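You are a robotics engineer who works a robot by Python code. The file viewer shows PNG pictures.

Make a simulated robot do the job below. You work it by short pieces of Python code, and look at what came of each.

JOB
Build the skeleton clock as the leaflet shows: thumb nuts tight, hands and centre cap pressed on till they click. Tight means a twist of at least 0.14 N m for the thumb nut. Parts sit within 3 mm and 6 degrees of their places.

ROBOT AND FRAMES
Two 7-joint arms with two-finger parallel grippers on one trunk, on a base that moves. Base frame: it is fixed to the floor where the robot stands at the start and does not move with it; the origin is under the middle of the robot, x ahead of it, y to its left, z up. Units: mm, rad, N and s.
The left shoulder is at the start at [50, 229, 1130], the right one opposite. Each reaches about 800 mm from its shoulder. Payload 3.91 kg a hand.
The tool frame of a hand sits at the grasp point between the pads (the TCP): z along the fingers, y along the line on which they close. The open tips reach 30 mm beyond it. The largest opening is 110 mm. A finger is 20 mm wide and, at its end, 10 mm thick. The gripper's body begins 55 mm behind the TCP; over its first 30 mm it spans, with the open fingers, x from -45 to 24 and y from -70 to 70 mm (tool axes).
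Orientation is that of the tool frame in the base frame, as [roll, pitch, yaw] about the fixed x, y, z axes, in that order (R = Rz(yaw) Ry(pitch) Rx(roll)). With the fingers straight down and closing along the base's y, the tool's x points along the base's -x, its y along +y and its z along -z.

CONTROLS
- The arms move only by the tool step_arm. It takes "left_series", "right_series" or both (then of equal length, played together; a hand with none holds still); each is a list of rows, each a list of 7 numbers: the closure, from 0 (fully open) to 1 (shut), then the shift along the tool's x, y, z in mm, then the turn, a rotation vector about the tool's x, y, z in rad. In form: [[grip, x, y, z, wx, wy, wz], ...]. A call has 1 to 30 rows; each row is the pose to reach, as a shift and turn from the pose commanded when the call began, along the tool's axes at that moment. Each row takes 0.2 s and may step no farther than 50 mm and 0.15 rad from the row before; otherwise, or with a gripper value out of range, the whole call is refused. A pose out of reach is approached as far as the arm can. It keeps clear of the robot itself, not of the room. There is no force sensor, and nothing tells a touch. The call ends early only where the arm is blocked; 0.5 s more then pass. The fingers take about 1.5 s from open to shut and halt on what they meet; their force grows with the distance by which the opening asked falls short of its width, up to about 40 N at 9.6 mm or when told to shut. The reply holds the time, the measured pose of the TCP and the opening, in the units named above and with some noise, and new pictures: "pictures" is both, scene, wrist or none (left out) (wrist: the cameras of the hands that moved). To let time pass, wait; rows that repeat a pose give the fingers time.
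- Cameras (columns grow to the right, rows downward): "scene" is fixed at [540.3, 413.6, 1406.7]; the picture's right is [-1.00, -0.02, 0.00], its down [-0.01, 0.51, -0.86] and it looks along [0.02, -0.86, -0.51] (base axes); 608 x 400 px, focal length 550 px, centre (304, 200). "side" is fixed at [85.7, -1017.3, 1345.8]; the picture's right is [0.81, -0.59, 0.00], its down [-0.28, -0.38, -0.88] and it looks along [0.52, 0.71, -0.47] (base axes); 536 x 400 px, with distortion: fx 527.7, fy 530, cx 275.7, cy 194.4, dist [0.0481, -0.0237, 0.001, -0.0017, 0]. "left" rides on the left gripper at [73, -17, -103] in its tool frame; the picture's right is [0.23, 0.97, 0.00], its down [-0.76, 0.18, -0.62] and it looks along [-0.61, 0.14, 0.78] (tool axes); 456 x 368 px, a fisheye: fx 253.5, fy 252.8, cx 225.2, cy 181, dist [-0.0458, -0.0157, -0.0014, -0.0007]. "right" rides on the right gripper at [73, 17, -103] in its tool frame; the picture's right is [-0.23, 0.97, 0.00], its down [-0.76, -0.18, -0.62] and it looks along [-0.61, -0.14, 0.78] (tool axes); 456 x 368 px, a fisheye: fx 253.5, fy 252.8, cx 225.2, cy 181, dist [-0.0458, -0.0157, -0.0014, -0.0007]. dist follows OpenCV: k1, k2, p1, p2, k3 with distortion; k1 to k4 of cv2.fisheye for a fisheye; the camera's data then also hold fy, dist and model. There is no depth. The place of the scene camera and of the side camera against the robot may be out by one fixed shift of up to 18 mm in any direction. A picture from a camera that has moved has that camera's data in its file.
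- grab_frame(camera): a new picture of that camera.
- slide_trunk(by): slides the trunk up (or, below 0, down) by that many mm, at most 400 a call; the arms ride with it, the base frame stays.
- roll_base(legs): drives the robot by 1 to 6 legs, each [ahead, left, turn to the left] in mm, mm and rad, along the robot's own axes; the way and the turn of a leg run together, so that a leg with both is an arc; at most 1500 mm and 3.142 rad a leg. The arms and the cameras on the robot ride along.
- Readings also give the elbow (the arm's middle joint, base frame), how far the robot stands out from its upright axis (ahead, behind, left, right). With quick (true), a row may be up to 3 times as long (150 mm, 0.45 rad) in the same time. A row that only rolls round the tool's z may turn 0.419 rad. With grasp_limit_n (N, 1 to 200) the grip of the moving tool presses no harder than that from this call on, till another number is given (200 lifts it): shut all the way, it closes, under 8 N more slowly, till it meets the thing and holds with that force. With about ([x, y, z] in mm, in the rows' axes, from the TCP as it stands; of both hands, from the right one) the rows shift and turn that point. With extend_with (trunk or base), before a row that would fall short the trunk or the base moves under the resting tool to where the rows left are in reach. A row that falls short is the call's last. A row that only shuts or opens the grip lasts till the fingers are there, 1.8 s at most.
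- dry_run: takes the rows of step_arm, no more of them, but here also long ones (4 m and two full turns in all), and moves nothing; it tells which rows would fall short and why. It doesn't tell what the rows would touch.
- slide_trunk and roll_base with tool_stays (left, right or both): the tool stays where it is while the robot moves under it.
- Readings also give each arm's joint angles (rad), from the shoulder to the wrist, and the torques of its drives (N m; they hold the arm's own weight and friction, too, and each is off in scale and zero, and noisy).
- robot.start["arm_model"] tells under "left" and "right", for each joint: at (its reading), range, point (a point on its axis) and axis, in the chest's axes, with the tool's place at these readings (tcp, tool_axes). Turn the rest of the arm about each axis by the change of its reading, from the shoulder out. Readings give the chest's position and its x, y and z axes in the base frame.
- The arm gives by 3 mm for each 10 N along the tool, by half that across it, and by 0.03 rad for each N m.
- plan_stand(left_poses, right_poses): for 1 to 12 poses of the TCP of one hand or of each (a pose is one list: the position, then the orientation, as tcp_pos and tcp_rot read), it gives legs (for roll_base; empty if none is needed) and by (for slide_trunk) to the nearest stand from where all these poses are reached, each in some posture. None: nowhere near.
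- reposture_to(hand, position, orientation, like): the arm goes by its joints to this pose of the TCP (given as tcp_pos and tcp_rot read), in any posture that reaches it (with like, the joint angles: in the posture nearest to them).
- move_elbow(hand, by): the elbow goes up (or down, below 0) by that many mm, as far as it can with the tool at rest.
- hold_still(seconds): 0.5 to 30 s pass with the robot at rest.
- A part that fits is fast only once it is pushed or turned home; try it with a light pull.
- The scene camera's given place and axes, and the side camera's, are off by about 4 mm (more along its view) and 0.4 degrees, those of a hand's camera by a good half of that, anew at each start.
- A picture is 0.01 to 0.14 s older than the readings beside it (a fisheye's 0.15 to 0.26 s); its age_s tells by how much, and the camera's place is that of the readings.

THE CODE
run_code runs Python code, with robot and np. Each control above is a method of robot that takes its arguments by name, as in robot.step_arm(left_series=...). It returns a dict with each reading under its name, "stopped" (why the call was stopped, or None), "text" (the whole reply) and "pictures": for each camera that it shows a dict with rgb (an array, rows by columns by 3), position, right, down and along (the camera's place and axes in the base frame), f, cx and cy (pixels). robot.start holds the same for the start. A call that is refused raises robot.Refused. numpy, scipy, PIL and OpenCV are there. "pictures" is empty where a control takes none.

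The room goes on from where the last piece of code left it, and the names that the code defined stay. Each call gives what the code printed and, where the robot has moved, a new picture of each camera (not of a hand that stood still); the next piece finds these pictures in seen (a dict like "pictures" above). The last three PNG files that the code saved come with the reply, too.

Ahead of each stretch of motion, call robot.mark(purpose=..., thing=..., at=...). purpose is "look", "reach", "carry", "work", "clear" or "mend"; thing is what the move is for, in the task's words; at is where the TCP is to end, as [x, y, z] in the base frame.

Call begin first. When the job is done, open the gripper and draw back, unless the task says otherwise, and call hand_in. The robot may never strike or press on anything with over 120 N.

Request:
begin()

```text
The code runs in /workdir/runs/start0.
clock: 0.0
left_tcp_pos: [352.6, -10.1, 1121.4]
left_tcp_rot: [-3.14, 0.0, -3.139]
left_opening: 109.9
left_joint angles: [2.019, 0.251, -1.47, 1.735, -1.105, 1.696, -1.604]
left_joint torques: [11.76, 1.94, 5.48, -4.13, 0.27, 0.0, 0.06]
left_elbow: [324.3, 287.2, 1263.9]
right_tcp_pos: [163.4, -571.3, 1090.1]
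right_tcp_rot: [3.141, 0.001, 3.141]
right_opening: 109.9
right_joint angles: [1.881, 0.255, 1.218, 1.888, 1.197, 1.723, 0.916]
right_joint torques: [8.63, -2.22, -5.47, -1.53, -0.05, 0.0, -0.02]
right_elbow: [329.6, -325.5, 1224.5]
trunk travel left (down, up): [-350.0, 153.0]
robot x, y, heading: [-2.0, -3.0, -0.0]
stands out: [402.0, 295.0, 339.0, 641.0]
chest position: [-0.3, 0.6, 1130.2]
chest axes: [[1.0, 0.0, 0.0], [0.0, 1.0, 0.0], [0.0, 0.0, 1.0]]
at 0 s; pictures: scene, right, left, side
```

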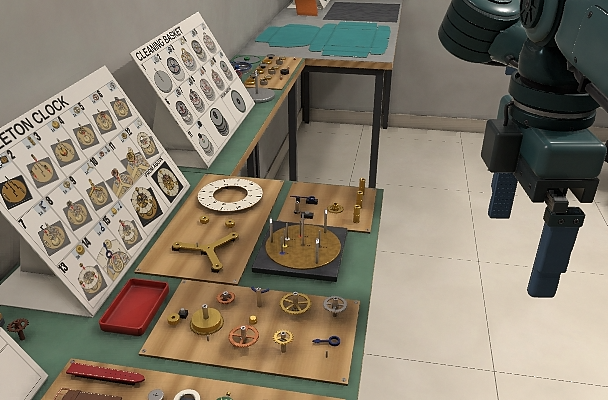

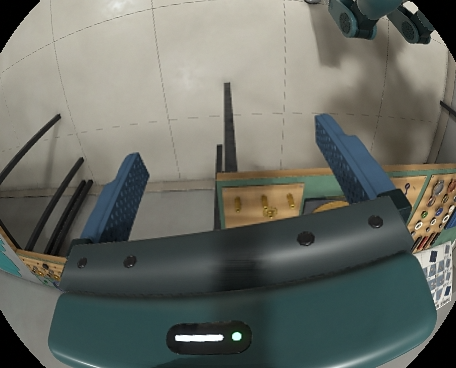

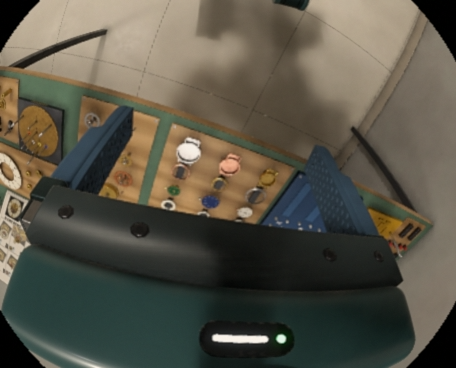

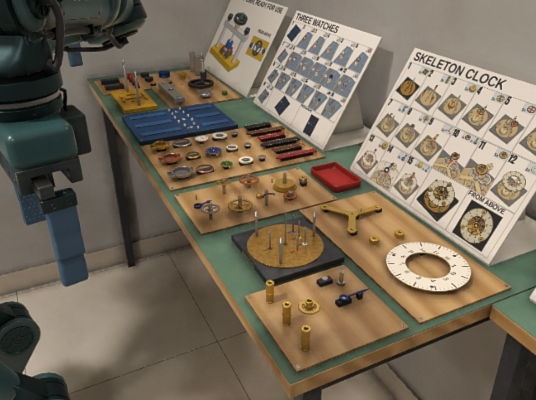

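```python
import numpy as np, cv2, os, json
from PIL import Image
print(os.getcwd())
print(robot.start.keys())
for k,v in robot.start.items():
    if k not in('pictures','text'): print(k, v)
for c,p in robot.start['pictures'].items():
    print(c,{k:(v if k!='rgb' else v.shape) for k,v in p.items()})
def crop(img,box,s,name):
    x0,y0,x1,y1=box
    im=cv2.resize(np.ascontiguousarray(img[y0:y1,x0:x1]),None,fx=s,fy=s,interpolation=cv2.INTER_CUBIC)
    Image.fromarray(im).save(name)
P=robot.start['pictures']
crop(P['scene']['rgb'],(0,50,210,330),5,'a.png')
crop(P['side']['rgb'],(336,40,536,280),5,'b.png')
crop(P['scene']['rgb'],(120,160,400,400),5,'c.png')
```

```text
/workdir/runs/start0
dict_keys(['stopped', 'text', 'clock', 'left_tcp_pos', 'left_tcp_rot', 'left_opening', 'left_joint angles', 'left_joint torques', 'left_elbow', 'right_tcp_pos', 'right_tcp_rot', 'right_opening', 'right_joint angles', 'right_joint torques', 'right_elbow', 'trunk travel left (down, up)', 'robot x, y, heading', 'stands out', 'chest position', 'chest axes', 'pictures', 'arm_model'])
stopped None
clock 0.0
left_tcp_pos [352.6, -10.1, 1121.4]
left_tcp_rot [-3.14, 0.0, -3.139]
left_opening 109.9
left_joint angles [2.019, 0.251, -1.47, 1.735, -1.105, 1.696, -1.604]
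left_joint torques [11.76, 1.94, 5.48, -4.13, 0.27, 0.0, 0.06]
left_elbow [324.3, 287.2, 1263.9]
right_tcp_pos [163.4, -571.3, 1090.1]
right_tcp_rot [3.141, 0.001, 3.141]
right_opening 109.9
right_joint angles [1.881, 0.255, 1.218, 1.888, 1.197, 1.723, 0.916]
right_joint torques [8.63, -2.22, -5.47, -1.53, -0.05, 0.0, -0.02]
right_elbow [329.6, -325.5, 1224.5]
trunk travel left (down, up) [-350.0, 153.0]
robot x, y, heading [-2.0, -3.0, -0.0]
stands out [402.0, 295.0, 339.0, 641.0]
chest position [-0.3, 0.6, 1130.2]
chest axes [[1.0, 0.0, 0.0], [0.0, 1.0, 0.0], [0.0, 0.0, 1.0]]
arm_model {'left': {'at': [2.01882, 0.25168, -1.46974, 1.73433, -1.10462, 1.69716, -1.60466], 'range': [[-1.15192, 2.96706], [-0.40143, 2.56563], [-2.56563, 2.56563], [0.03491, 2.51327], [-2.86234, 2.86234], [-2.00713, 2.00713], [-3.00197, 3.00197]], 'point': [[50.0, 164.6, 0.0], [50.0, 229.0, 0.0], [131.2, 252.2, 39.0], [324.2, 286.9, 134.0], [345.4, 193.5, 155.1], [352.5, -8.7, 181.1], [352.6, -8.8, 126.1]], 'axis': [[0.0, -1.0, 0.0], [-0.4331, 0.0, 0.9013], [-0.873, -0.2489, -0.4195], [0.4535, -0.0976, -0.8859], [-0.035, 0.9913, -0.1272], [0.9994, 0.0354, 0.0004], [-0.0004, 0.0012, 1.0]], 'slides': [False, False, False, False, False, False, False], 'tcp': [352.6, -8.9, -8.9], 'tool_axes': [[-1.0, -0.0015, -0.0004], [-0.0015, 1.0, -0.0012], [0.0004, -0.0012, -1.0]]}, 'right': {'at': [1.88216, 0.25517, 1.21841, 1.88827, 1.19642, 1.72194, 0.91577], 'range': [[-1.15192, 2.96706], [-0.40143, 2.56563], [-2.56563, 2.56563], [0.03491, 2.51327], [-2.86234, 2.86234], [-2.00713, 2.00713], [-3.00197, 3.00197]], 'point': [[50.0, -164.6, 0.0], [50.0, -229.0, 0.0], [135.7, -252.5, 27.6], [328.9, -325.4, 97.0], [286.5, -411.1, 118.7], [163.7, -571.1, 149.4], [163.7, -571.1, 94.4]], 'axis': [[0.0, -1.0, 0.0], [0.3063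, 0.0, -0.9519], [0.9211, -0.2524, 0.2964], [0.2046, -0.3339, -0.9201], [-0.6023, -0.784, 0.1506], [0.793, -0.6092, 0.0], [-0.0001, -0.0001, -1.0]], 'slides': [False, False, False, False, False, False, False], 'tcp': [163.7, -571.1, -40.6], 'tool_axes': [[-1.0, 0.0, 0.0001], [0.0, 1.0, -0.0001], [-0.0001, -0.0001, -1.0]]}}
scene {'position': array([ 540.3,  413.6, 1406.7]), 'right': array([-0.9997, -0.0231,  0.    ]), 'down': array([-0.0119,  0.514 , -0.8577]), 'along': array([ 0.0198, -0.8575, -0.5141]), 'f': 549.5, 'cx': 304.0, 'cy': 200.0, 'age_s': 0.046, 'rgb': (400, 608, 3)}
right {'position': array([  90.3, -553. , 1191.5]), 'right': array([ 2.282e-01,  9.736e-01, -1.000e-04]), 'down': array([ 0.7616, -0.1784,  0.6231]), 'along': array([ 0.6066, -0.1423, -0.7821]), 'f': 253.5, 'cx': 225.2, 'cy': 181.0, 'fy': 252.8, 'dist': array([-0.0458, -0.0157, -0.0014, -0.0007]), 'model': 'fisheye', 'age_s': 0.229, 'rgb': (368, 456, 3)}
left {'position': array([ 278.4,  -25. , 1225. ]), 'right': array([-2.295e-01,  9.733e-01, -8.000e-04]), 'down': array([0.7622, 0.1802, 0.6218]), 'along': array([ 0.6053,  0.1421, -0.7832]), 'f': 253.5, 'cx': 225.2, 'cy': 181.0, 'fy': 252.8, 'dist': array([-0.0458, -0.0157, -0.0014, -0.0007]), 'model': 'fisheye', 'age_s': 0.186, 'rgb': (368, 456, 3)}
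side {'position': array([   85.7, -1017.3,  1345.8]), 'right': array([ 0.8066, -0.5911,  0.    ]), 'down': array([-0.28  , -0.382 , -0.8807]), 'along': array([ 0.5206,  0.7104, -0.4736]), 'f': 527.7, 'cx': 275.7, 'cy': 194.4, 'fy': 530.0, 'dist': array([ 0.0481, -0.0237,  0.001 , -0.0017,  0.    ]), 'model': 'radial', 'age_s': 0.043, 'rgb': (400, 536, 3)}
at 0 s; pictures: a.png, b.png, c.png
```

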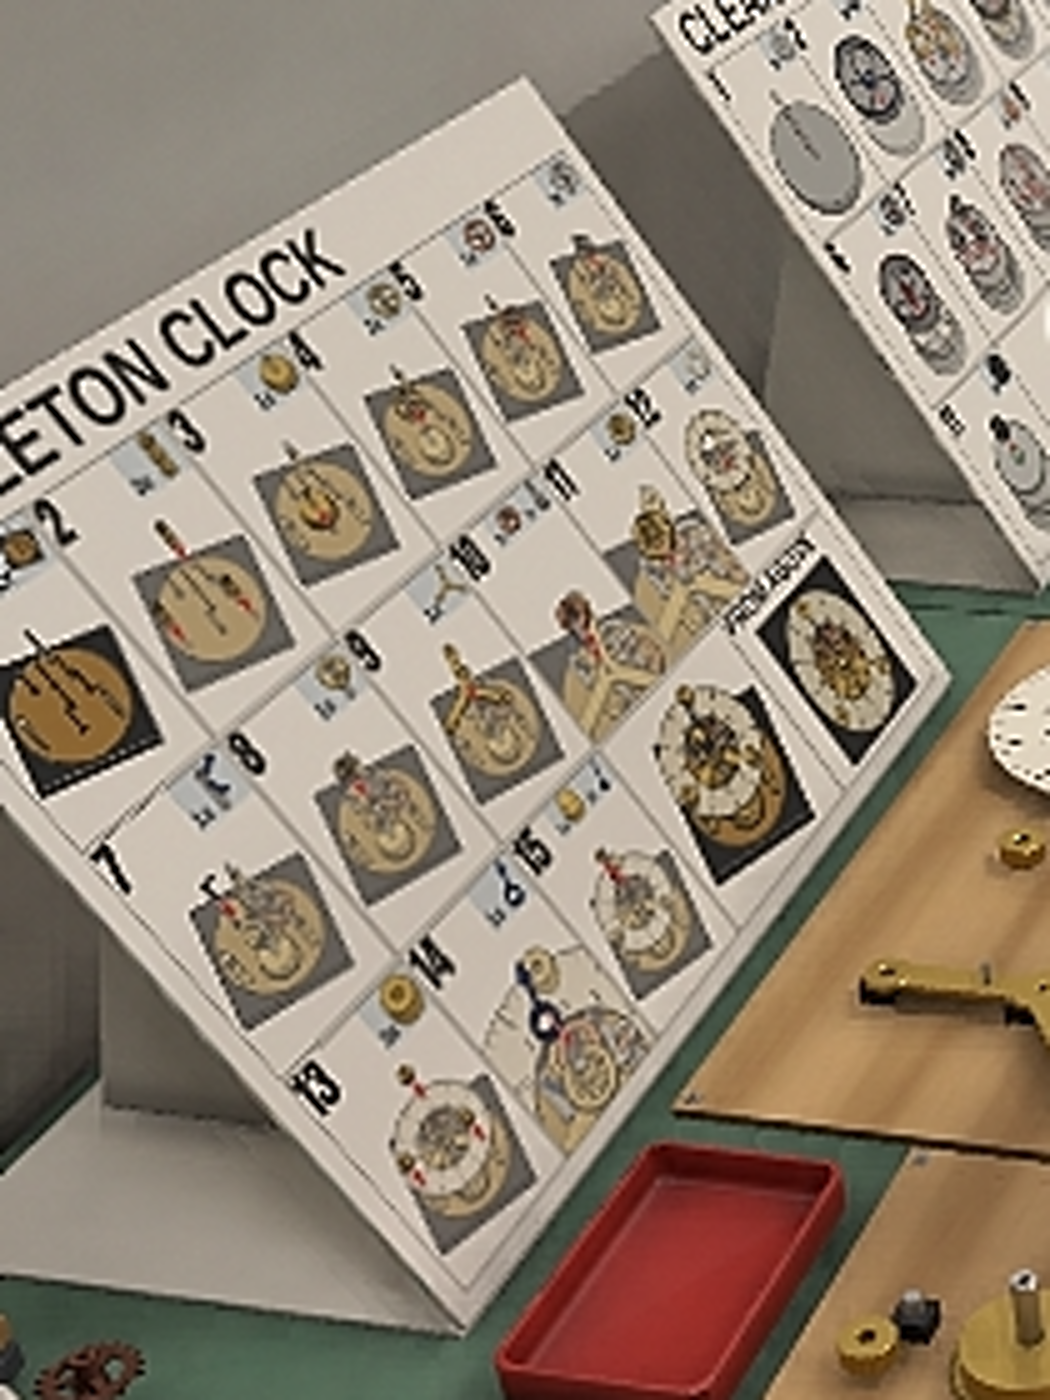

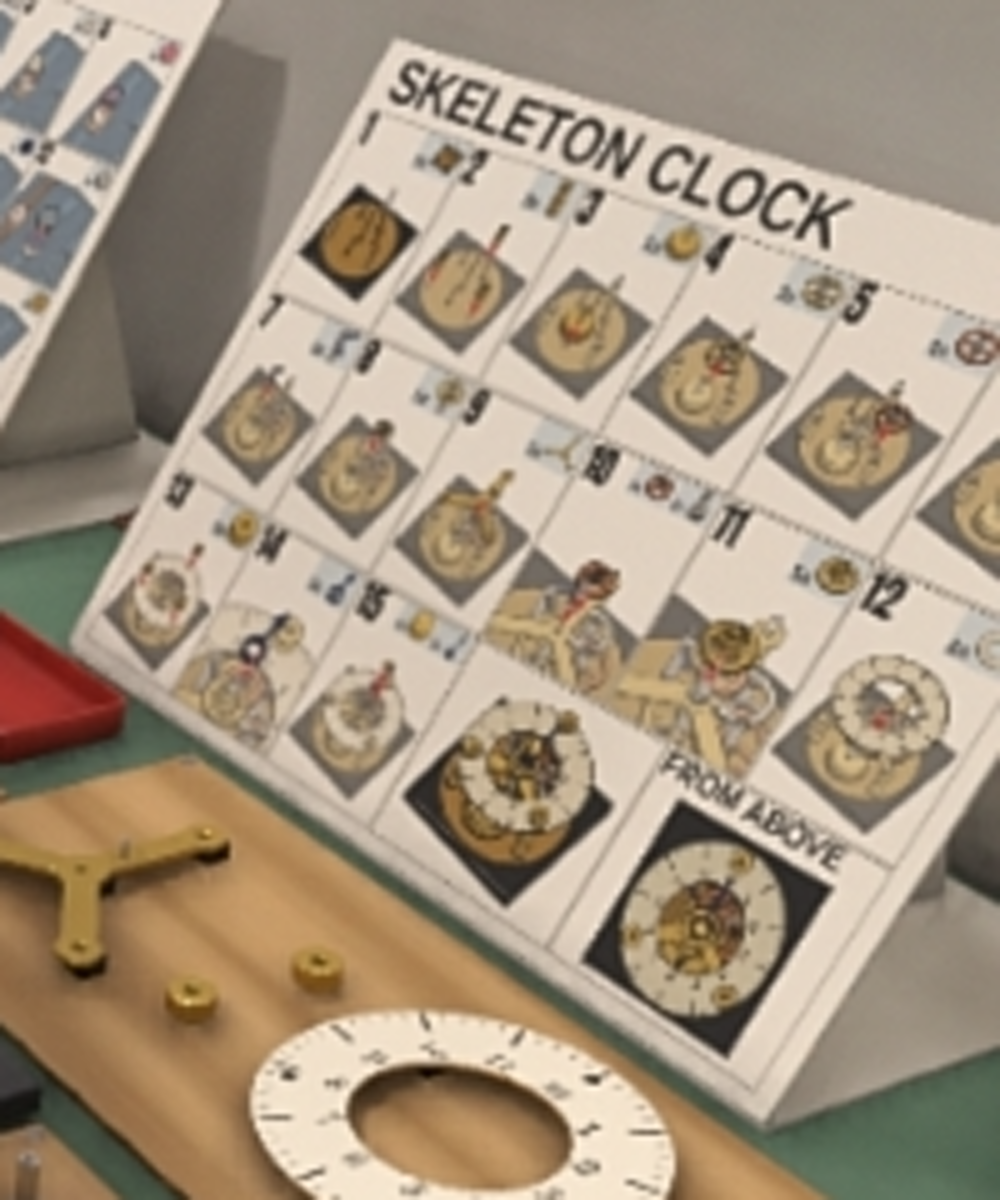

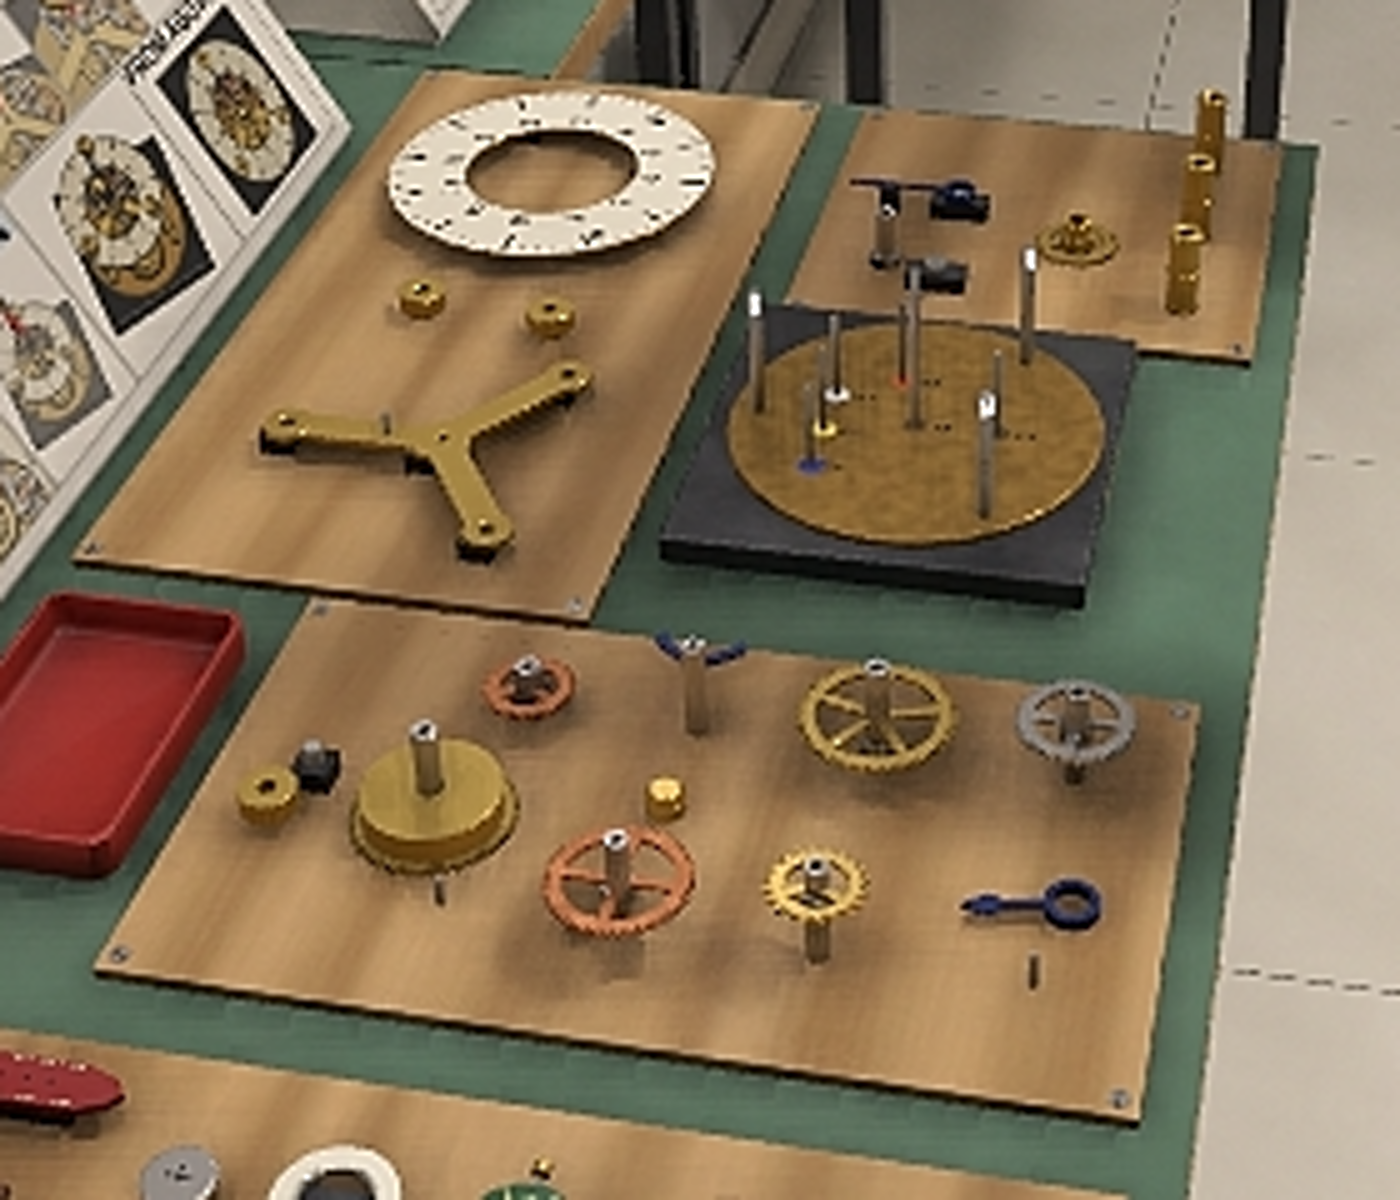

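```python
import time, pickle
from scipy.spatial.transform import Rotation as Rot
def avg(cam,n=8):
    acc=[];p=None
    for i in range(n):
        r=robot.grab_frame(camera=cam)
        p=r['pictures'][cam]; acc.append(p['rgb'].astype(np.float32))
    q=dict(p); q['rgb']=np.mean(acc,0); q['sd']=np.std(acc,0).mean(); q['reading']={k:v for k,v in r.items() if k!='pictures'}
    return q
t=time.time()
S0=avg('scene',12); D0=avg('side',12)
print(time.time()-t,S0['sd'],D0['sd'],S0['reading'])
def Rc(p): return np.stack([p['right'],p['down'],p['along']],1)
def proj(p,X):
    X=np.atleast_2d(np.asarray(X,float)); c=(X-p['position'])@Rc(p)
    m=p.get('model'); fx=p['f']; fy=p.get('fy',fx)
    if m=='fisheye':
        r=np.hypot(c[:,0],c[:,1]); th=np.arctan2(r,c[:,2]); k=p['dist']
        td=th*(1+k[0]*th**2+k[1]*th**4+k[2]*th**6+k[3]*th**8)
        s=td/np.maximum(r,1e-9); x=c[:,0]*s; y=c[:,1]*s
    else:
        x=c[:,0]/c[:,2]; y=c[:,1]/c[:,2]
        if m=='radial':
            k1,k2,p1,p2,k3=p['dist']; r2=x*x+y*y; f=1+k1*r2+k2*r2**2+k3*r2**3
            x,y=x*f+2*p1*x*y+p2*(r2+2*x*x), y*f+p1*(r2+2*y*y)+2*p2*x*y
    return np.stack([fx*x+p['cx'],fy*y+p['cy']],1)
def ray(p,uv):
    uv=np.atleast_2d(np.asarray(uv,float)); m=p.get('model'); fx=p['f']; fy=p.get('fy',fx)
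    x=(uv[:,0]-p['cx'])/fx; y=(uv[:,1]-p['cy'])/fy
    if m=='fisheye':
        td=np.hypot(x,y); th=td.copy(); k=p['dist']
        for i in range(20):
            f=th*(1+k[0]*th**2+k[1]*th**4+k[2]*th**6+k[3]*th**8)-td
            d=1+3*k[0]*th**2+5*k[1]*th**4+7*k[2]*th**6+9*k[3]*th**8
            th=th-f/d
        s=np.sin(th)/np.maximum(td,1e-9); c=np.stack([x*s,y*s,np.cos(th)],1)
    else:
        if m=='radial':
            k1,k2,p1,p2,k3=p['dist']; x0,y0=x.copy(),y.copy()
            for i in range(20):
                r2=x*x+y*y; f=1+k1*r2+k2*r2**2+k3*r2**3
                x,y=(x0-2*p1*x*y-p2*(r2+2*x*x))/f,(y0-p1*(r2+2*y*y)-2*p2*x*y)/f
        c=np.stack([x,y,np.ones_like(x)],1)
    d=c@Rc(p).T
    return d/np.linalg.norm(d,axis=1,keepdims=True)
def onz(p,uv,z):
    d=ray(p,uv); t=(z-p['position'][2])/d[:,2]; return p['position']+d*t[:,None]
def tri(*obs):
    A=np.zeros((3,3));b=np.zeros(3)
    for p,uv in obs:
        d=ray(p,uv)[0]; M=np.eye(3)-np.outer(d,d); A+=M; b+=M@p['position']
    X=np.linalg.solve(A,b)
    return X,[np.round(proj(p,X)[0]-uv,2) for p,uv in obs]
def zoom(p,box,s,name,grid=10,pts=None,gain=1.0):
    img=p['rgb'] if isinstance(p,dict) else p
    x0,y0,x1,y1=box
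    M=np.array([[s,0,-(x0-0.5)*s-0.5],[0,s,-(y0-0.5)*s-0.5]],float)
    im=cv2.warpAffine(np.asarray(img,np.float32)*gain,M,(int((x1-x0)*s),int((y1-y0)*s)),flags=cv2.INTER_CUBIC)
    im=np.clip(im,0,255).astype(np.uint8).copy()
    f=lambda u,v:(int(round((u-x0+0.5)*s-0.5)),int(round((v-y0+0.5)*s-0.5)))
    if grid:
        for u in range(int(np.ceil(x0/grid))*grid,x1,grid):
            a=f(u,y0); cv2.line(im,(a[0],0),(a[0],8),(0,255,255),1); cv2.putText(im,str(u),(a[0]-10,20),0,0.35,(0,255,255),1)
            for v in range(int(np.ceil(y0/grid))*grid,y1,grid):
                cv2.circle(im,f(u,v),1,(0,255,255),-1)
        for v in range(int(np.ceil(y0/grid))*grid,y1,grid):
            a=f(x0,v); cv2.line(im,(0,a[1]),(8,a[1]),(0,255,255),1); cv2.putText(im,str(v),(10,a[1]+4),0,0.35,(0,255,255),1)
    if pts is not None:
        for u,v in pts:
            cv2.drawMarker(im,f(u,v),(255,0,255),cv2.MARKER_CROSS,9,1)
    if name: Image.fromarray(im).save(name)
    return im
zoom(S0,(130,170,390,390),5,'a.png')
zoom(D0,(165,160,425,380),5,'b.png')
zoom(D0,(336,40,536,280),5,'c.png')
```

```text
198.7987926006317 0.722454 0.72064435 {'stopped': None, 'text': 'taken', 'taken': ''}
at 0 s; pictures: a.png, b.png, c.png
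```

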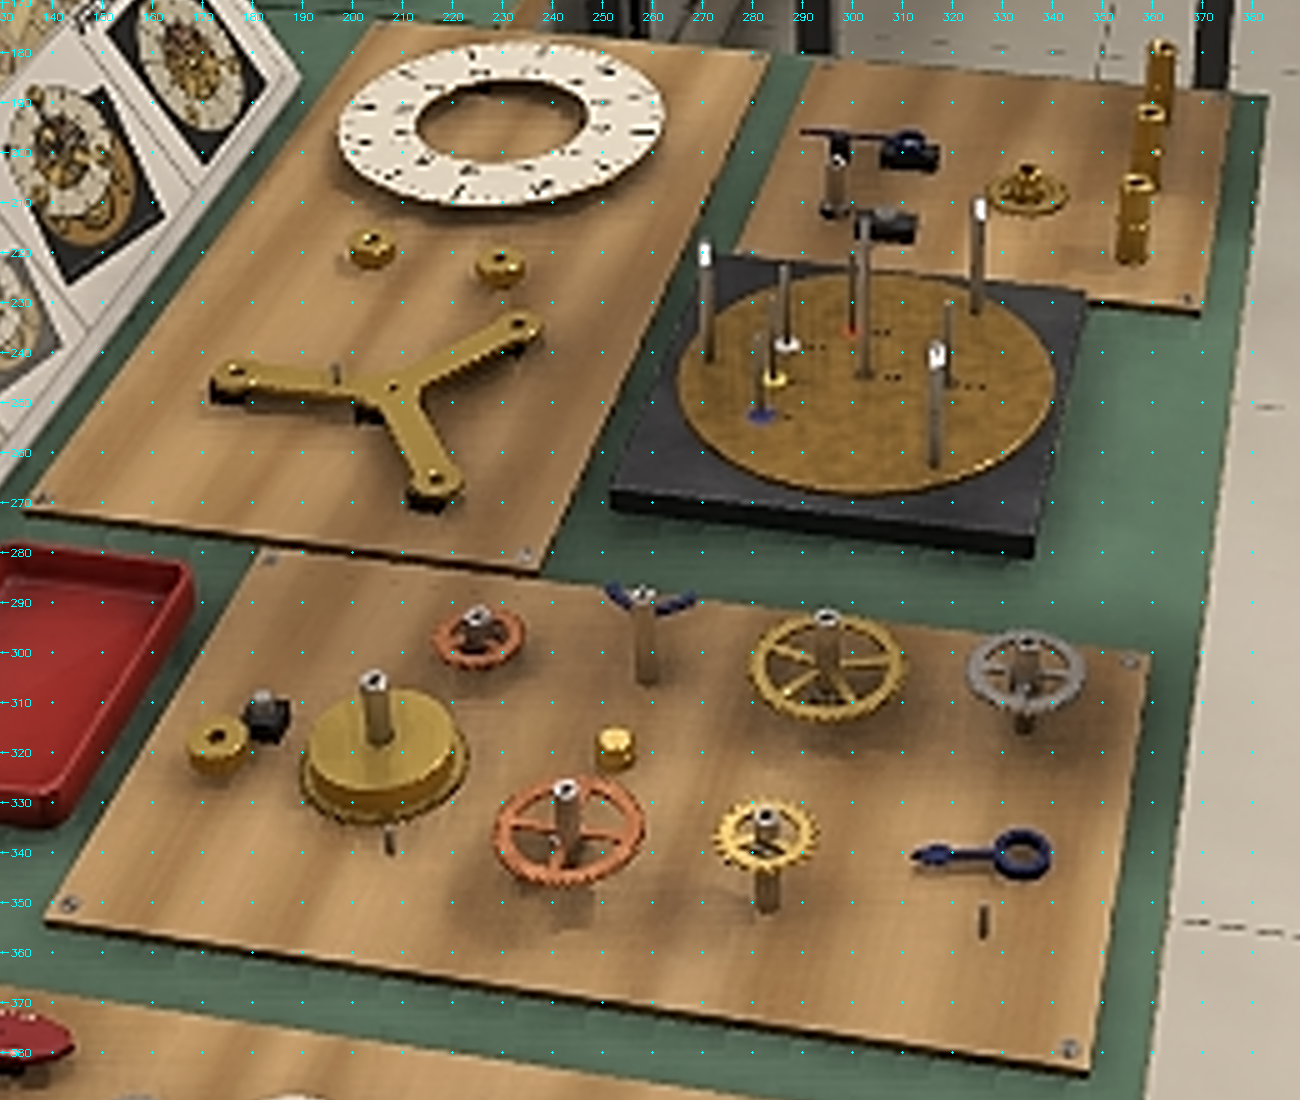

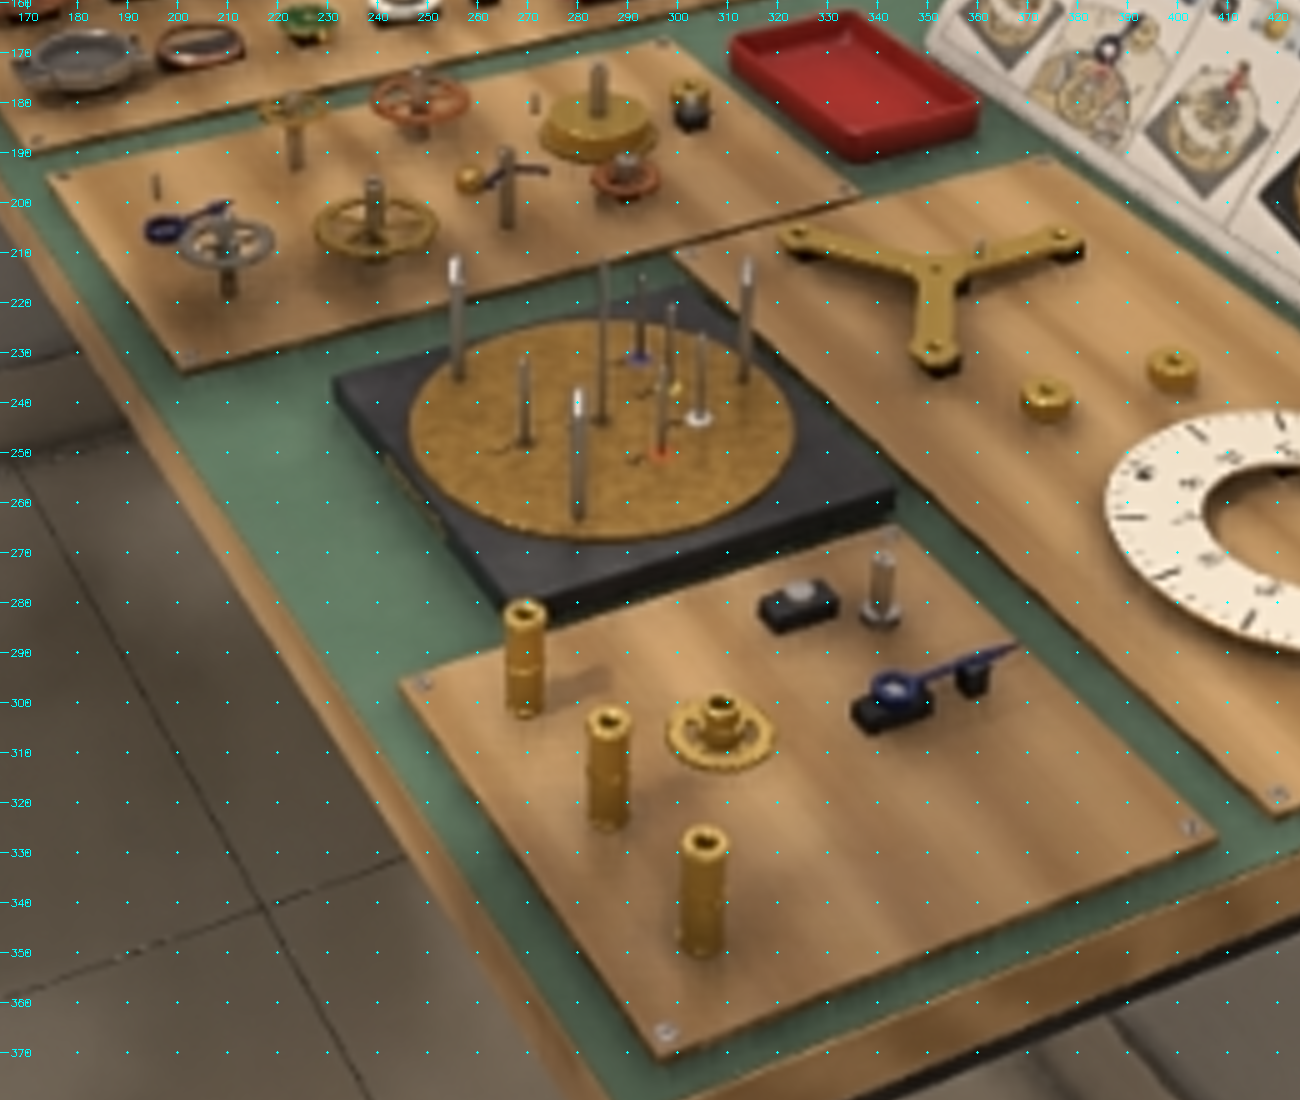

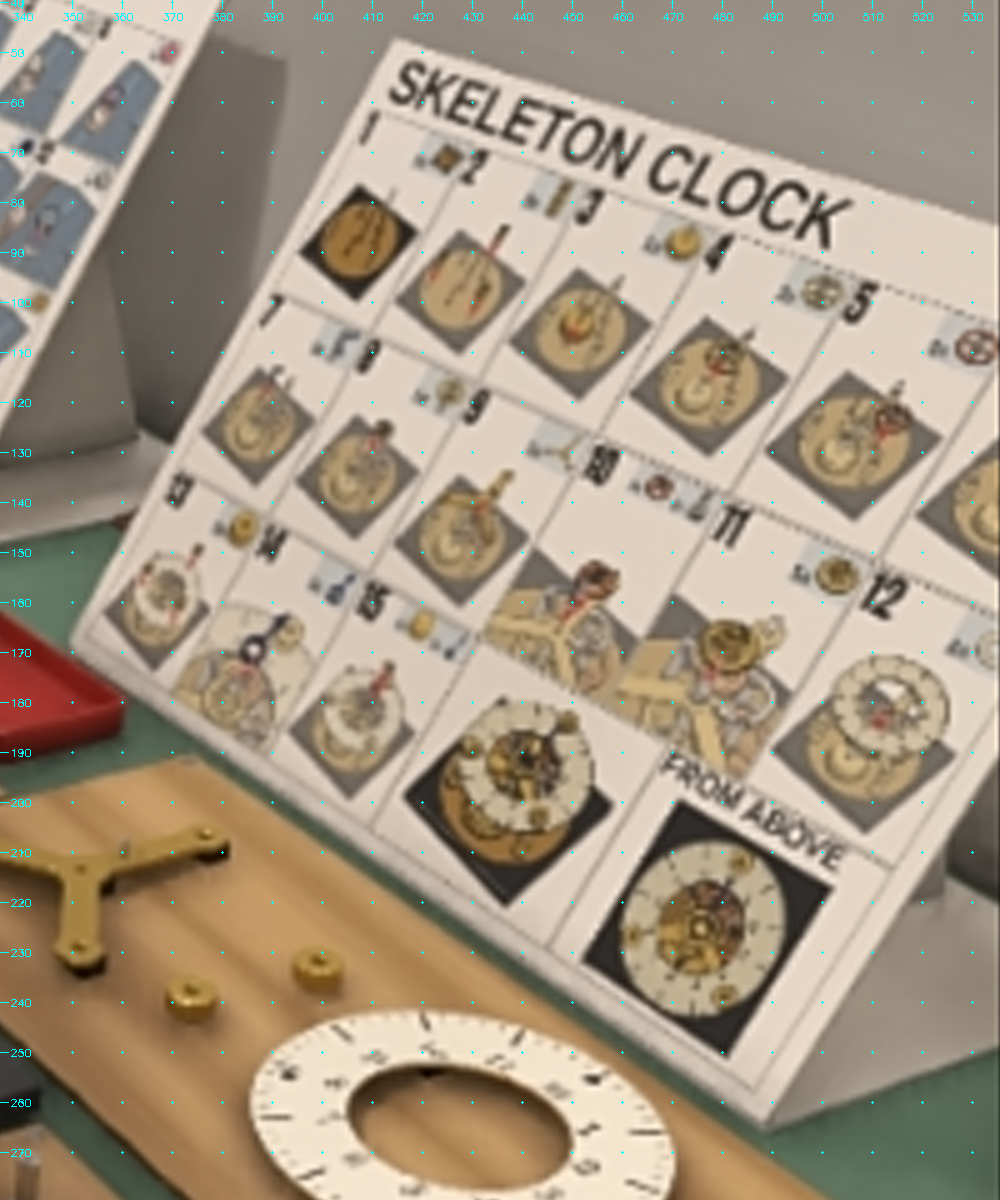

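```python
np.set_printoptions(precision=2,suppress=True,linewidth=160)
pairs={
'screwA_nearR':((355.5,302),(202,230.8)),
'screwA_nearL':((343.5,379.3),(177.3,194.7)),
'screwA_farL':((143.5,350.3),(297,168)),
'screwA_farR':((183.5,281.3),(333.3,197.3)),
'screwB':((235,280.3),(303,211)),
'screwB2':((138,269.2),(373,191.8)),
'screwC':((367,229.3),(249.3,296)),
'screwC2':((372,188.5),(298,366)),
'stud1top':((317,237.6),(255.6,210.6)),
'stud2top':((325.5,209),(280,237)),
'stud3top':((270.5,217.4),(314,211)),
'stud1bot':((316.4,262.6),(256.3,235.4)),
'stud2bot':((324.8,232),(280.2,263.3)),
'stud3bot':((271.5,241.6),(313.3,236)),
'cbot':((302.6,244.6),(284.7,244)),
'ctop':((302.4,212),(285.4,211.6)),
'barrelpin':((319,246.4),(269.5,248)),
'barrelpintop':((319.2,229.5),(269.4,231)),
'red':((300,235.4),(296.6,250.4)),
'white':((287,238.6),(304.3,243)),
'yellow':((284.6,245.4),(298.4,237)),
'blue':((281.8,252.6),(292.4,231)),
'pil1':((357,206),(269.5,282)),
'pil2':((359.8,192),(286.3,303.6)),
'pil3':((362,179),(305.4,328)),
'hourwheel':((335,203.8),(308.6,300)),
'cannon':((297,201.5),(341,271)),
'minhand':((311.4,197.3),(344,297.3)),
'nut1':((229.5,221),(374,237.4)),
'nut2':((204,217.4),(399.3,231.6)),
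'nut3':((173,316.6),(302.3,177.3)),
'bridgec':((208.3,247),(351.5,213.3)),
'bridge1':((233.3,234.3),(351.3,229.3)),
'bridge2':((176.6,243.7),(376.6,206.6)),
'bridge3':((216.7,265.2),(324.3,206.4)),
'barrel':((204.4,305.4),(284.4,172.5)),
'redsmall':((225,292.5),(290,191)),
'pallet':((258,288.3),(265.6,189.3)),
'goldbig':((295,293),(239.3,195.6)),
'grey':((335.2,297.6),(209.6,203)),
'redbig':((242.8,327.4),(248,173.4)),
'yellowesc':((282.7,332.6),(223.3,178.4)),
'cap':((252.6,317),(258.4,194)),
'hourhand':((333.8,339.5),(197.3,205)),
'leaflet_br':((189.8,185),(488.7,265)),
'leaflet_bl':((93,316.6),(349.5,168)),
}
X0={}
for k,(a,b) in pairs.items():
    X,e=tri((S0,a),(D0,b)); X0[k]=X; print(k,X,e)
```

```text
screwA_nearR [ 472.72 -256.49  815.9 ] [array([0.53, 0.2 ]), array([ 0.45, -0.2 ])]
screwA_nearL [ 499.1  -100.95  816.11] [array([-0.31, -0.16]), array([-0.21,  0.05])]
screwA_farL [ 784.38 -147.38  815.75] [array([-0.28, -0.27]), array([-0.18,  0.12])]
screwA_farR [ 759.29 -303.03  815.03] [array([ 0.02, -0.02]), array([ 0.01, -0.03])]
screwB [ 673.23 -308.67  814.07] [array([0.09, 0.03]), array([ 0.07, -0.07])]
screwB2 [ 845.05 -334.19  814.58] [array([0.06, 0.01]), array([ 0.04, -0.06])]
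screwC [ 439.05 -466.07  815.1 ] [array([0.22, 0.07]), array([ 0.25, -0.14])]
screwC2 [ 414.4  -623.05  814.91] [array([1.14, 0.53]), array([ 1.83, -0.99])]
stud1top [ 535.5  -344.23  878.83] [array([0.3 , 0.15]), array([ 0.28, -0.18])]
stud2top [ 520.28 -436.97  877.84] [array([0.27, 0.14]), array([ 0.3, -0.2])]
stud3top [ 618.35 -405.67  878.35] [array([0.22, 0.13]), array([ 0.21, -0.18])]
stud1bot [ 536.   -343.93  826.71] [array([0.24, 0.1 ]), array([ 0.22, -0.14])]
stud2bot [ 520.4  -437.97  826.46] [array([0.35, 0.17]), array([ 0.38, -0.24])]
stud3bot [ 618.47 -405.87  826.01] [array([0.05, 0.  ]), array([ 0.04, -0.05])]
cbot [ 561.02 -396.52  826.6 ] [array([0.29, 0.15]), array([ 0.29, -0.2 ])]
ctop [ 560.77 -398.9   894.22] [array([0.63, 0.4 ]), array([ 0.65, -0.45])]
barrelpin [ 531.52 -391.3   826.98] [array([0.22, 0.1 ]), array([ 0.22, -0.15])]
barrelpintop [ 531.3  -392.27  862.66] [array([0.43, 0.23]), array([ 0.44, -0.28])]
red [ 566.13 -424.75  826.86] [array([0.52, 0.31]), array([ 0.55, -0.37])]
white [ 590.44 -414.8   826.76] [array([0.13, 0.06]), array([ 0.13, -0.11])]
yellow [ 593.84 -393.45  826.8 ] [array([0.06, 0.01]), array([ 0.05, -0.06])]
blue [ 597.5  -371.25  826.95] [array([0.13, 0.05]), array([ 0.11, -0.1 ])]
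pil1 [ 458.37 -493.6   850.46] [array([0.21, 0.08]), array([ 0.26, -0.16])]
pil2 [ 449.29 -547.91  850.26] [array([0.3 , 0.13]), array([ 0.41, -0.25])]
pil3 [ 440.72 -602.52  850.02] [array([0.5 , 0.25]), array([ 0.77, -0.46])]
hourwheel [ 498.75 -539.14  826.92] [array([0.34, 0.18]), array([ 0.44, -0.29])]
cannon [ 575.53 -526.14  839.22] [array([0.24, 0.14]), array([ 0.29, -0.23])]
minhand [ 546.99 -565.3   826.08] [array([0.29, 0.17]), array([ 0.38, -0.29])]
nut1 [ 704.77 -473.41  825.44] [array([0.08, 0.03]), array([ 0.07, -0.09])]
nut2 [ 756.85 -486.38  824.8 ] [array([-0.02, -0.06]), array([-0.03,  0.  ])]
nut3 [ 753.37 -206.64  825.17] [array([0.26, 0.17]), array([ 0.17, -0.15])]
bridgec [ 731.03 -386.99  825.67] [array([ 0.04, -0.01]), array([ 0.02, -0.04])]
bridge1 [ 691.31 -428.73  825.08] [array([0.15, 0.09]), array([ 0.14, -0.14])]
bridge2 [ 790.51 -396.52  825.12] [array([0.06, 0.01]), array([ 0.04, -0.07])]
bridge3 [ 707.13 -334.37  825.3 ] [array([0.24, 0.15]), array([ 0.19, -0.18])]
barrel [ 703.51 -205.47  850.28] [array([-0.14, -0.14]), array([-0.11,  0.06])]
redsmall [ 681.09 -254.71  833.61] [array([-0.1 , -0.11]), array([-0.09,  0.04])]
pallet [ 626.6  -245.21  850.82] [array([0.19, 0.09]), array([ 0.14, -0.11])]
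goldbig [ 569.16 -236.07  850.59] [array([-0.02, -0.04]), array([-0.02, -0.01])]
grey [ 507.53 -227.02  850.35] [array([0.11, 0.02]), array([ 0.08, -0.05])]
redbig [ 640.13 -161.07  849.44] [array([0.34, 0.19]), array([ 0.22, -0.16])]
yellowesc [ 583.4  -151.9   850.16] [array([-0.07, -0.07]), array([-0.06,  0.01])]
cap [ 632.56 -210.55  823.32] [array([0.31, 0.16]), array([ 0.22, -0.15])]
hourhand [ 509.85 -170.4   819.58] [array([0.3 , 0.11]), array([ 0.21, -0.1 ])]
leaflet_br [ 815.82 -635.16  812.64] [array([0.13, 0.1 ]), array([ 0.16, -0.19])]
leaflet_bl [ 883.92 -218.03  813.84] [array([-0.84, -0.84]), array([-0.57,  0.52])]
at 0 s; pictures: none, as the robot has not moved
```

```python
ang=np.arctan2(*( (X0['screwA_farL']-X0['screwA_nearL'])[[1,0]] ))
print(np.degrees(ang))
U=np.array([np.cos(ang),np.sin(ang),0]);V=np.array([-np.sin(ang),np.cos(ang),0]);Z=np.array([0,0,1.])
C0=X0['cbot']
for k,X in X0.items(): print(k,np.round([(X-C0)@U,(X-C0)@V,X[2]],1))
def rect(p,O,ex,ey,w,h,s,interp=cv2.INTER_CUBIC):
    xs=(np.arange(int(w*s))+0.5)/s; ys=(np.arange(int(h*s))+0.5)/s
    gx,gy=np.meshgrid(xs,ys); Xs=O+gx.reshape(-1,1)*ex+gy.reshape(-1,1)*ey
    uv=proj(p,Xs).reshape(len(ys),len(xs),2).astype(np.float32)
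    return np.clip(cv2.remap(np.asarray(p['rgb'],np.float32),uv[...,0],uv[...,1],interp),0,255).astype(np.uint8)
# leaflet plane
BR=X0['leaflet_br'];BL=X0['leaflet_bl']
d=ray(S0,(104.6,65))[0]; t=((BR-S0['position'])@V)/(d@V); TR=S0['position']+t*d
d=ray(D0,(414,47.3))[0]; t=((BL-D0['position'])@V)/(d@V); TL=D0['position']+t*d
print(TR,TL,TR-BR,TL-BL)
up=(TR-BR); H=np.linalg.norm(up); up/=H; W=np.linalg.norm(BR-BL); print(H,W,up)
Image.fromarray(rect(S0,BL+up*H,-V,-up,W,H,3)).save('a.png')
Image.fromarray(rect(D0,BL+up*H,-V,-up,W,H,3)).save('b.png')
dn=[np.pi,0,np.pi+ang]
poses=[list(X0[k][:2])+[850]+dn for k in ['pil3','pil1','nut2','nut3','bridgec','yellowesc','hourhand','cbot']]+[[715,-590,850]+dn,[757,-486,980]+dn]
r=robot.plan_stand(right_poses=poses); print(r)
```

```text
-9.243280564251757
screwA_nearR [-109.7  124.   815.9]
screwA_nearL [-108.6  281.8  816.1]
screwA_farL [180.4 281.8 815.7]
screwA_farR [180.7 124.1 815. ]
screwB [ 96.6 104.7 814.1]
screwB2 [270.3 107.1 814.6]
screwC [-109.2  -88.2  815.1]
screwC2 [-108.3 -247.1  814.9]
stud1top [-33.6  47.5 878.8]
stud2top [-33.7 -46.5 877.8]
stud3top [ 58.1   0.2 878.3]
stud1bot [-33.1  47.9 826.7]
stud2bot [-33.4 -47.4 826.5]
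stud3bot [ 58.2   0.  826. ]
cbot [  0.    0.  826.6]
ctop [  0.1  -2.4 894.2]
barrelpin [-30.    0.4 827. ]
barrelpintop [-30.   -0.6 862.7]
red [  9.6 -27.  826.9]
white [ 32.  -13.3 826.8]
yellow [ 31.9   8.3 826.8]
blue [ 31.9  30.8 827. ]
pil1 [ -85.7 -112.3  850.5]
pil2 [ -86.  -167.4  850.3]
pil3 [ -85.7 -222.6  850. ]
hourwheel [ -38.6 -150.8  826.9]
cannon [  35.1 -125.6  839.2]
minhand [  13.3 -168.8  826.1]
nut1 [154.2 -52.8 825.4]
nut2 [207.7 -57.2 824.8]
nut3 [159.3 218.3 825.2]
bridgec [166.3  36.7 825.7]
bridge1 [133.8 -10.9 825.1]
bridge2 [226.5  36.9 825.1]
bridge3 [134.2  84.8 825.3]
barrel [109.9 211.5 850.3]
redsmall [ 95.7 159.3 833.6]
pallet [ 40.4 159.9 850.8]
goldbig [-17.7 159.7 850.6]
grey [-80.  158.7 850.4]
redbig [ 40.3 245.1 849.4]
yellowesc [-17.2 245.  850.2]
cap [ 40.7 195.1 823.3]
hourhand [-86.8 215.  819.6]
leaflet_br [ 289.8 -194.6  812.6]
leaflet_bl [290.  228.  813.8]
[ 964.33 -659.32 1072.98] [1032.75 -242.25 1076.09] [148.51 -24.17 260.34] [148.83 -24.22 262.25]
300.6969041372425 422.64631903907815 [ 0.49 -0.08  0.87]
{'stopped': None, 'text': 'legs: [[225.0, -75.0, 0.0], [0.0, 0.0, 0.262]]\nby: 0.0', 'legs': [[225.0, -75.0, 0.0], [0.0, 0.0, 0.262]], 'by': 0.0, 'pictures': {}}
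at 0 s; pictures: scene, side, a.png, b.png
```

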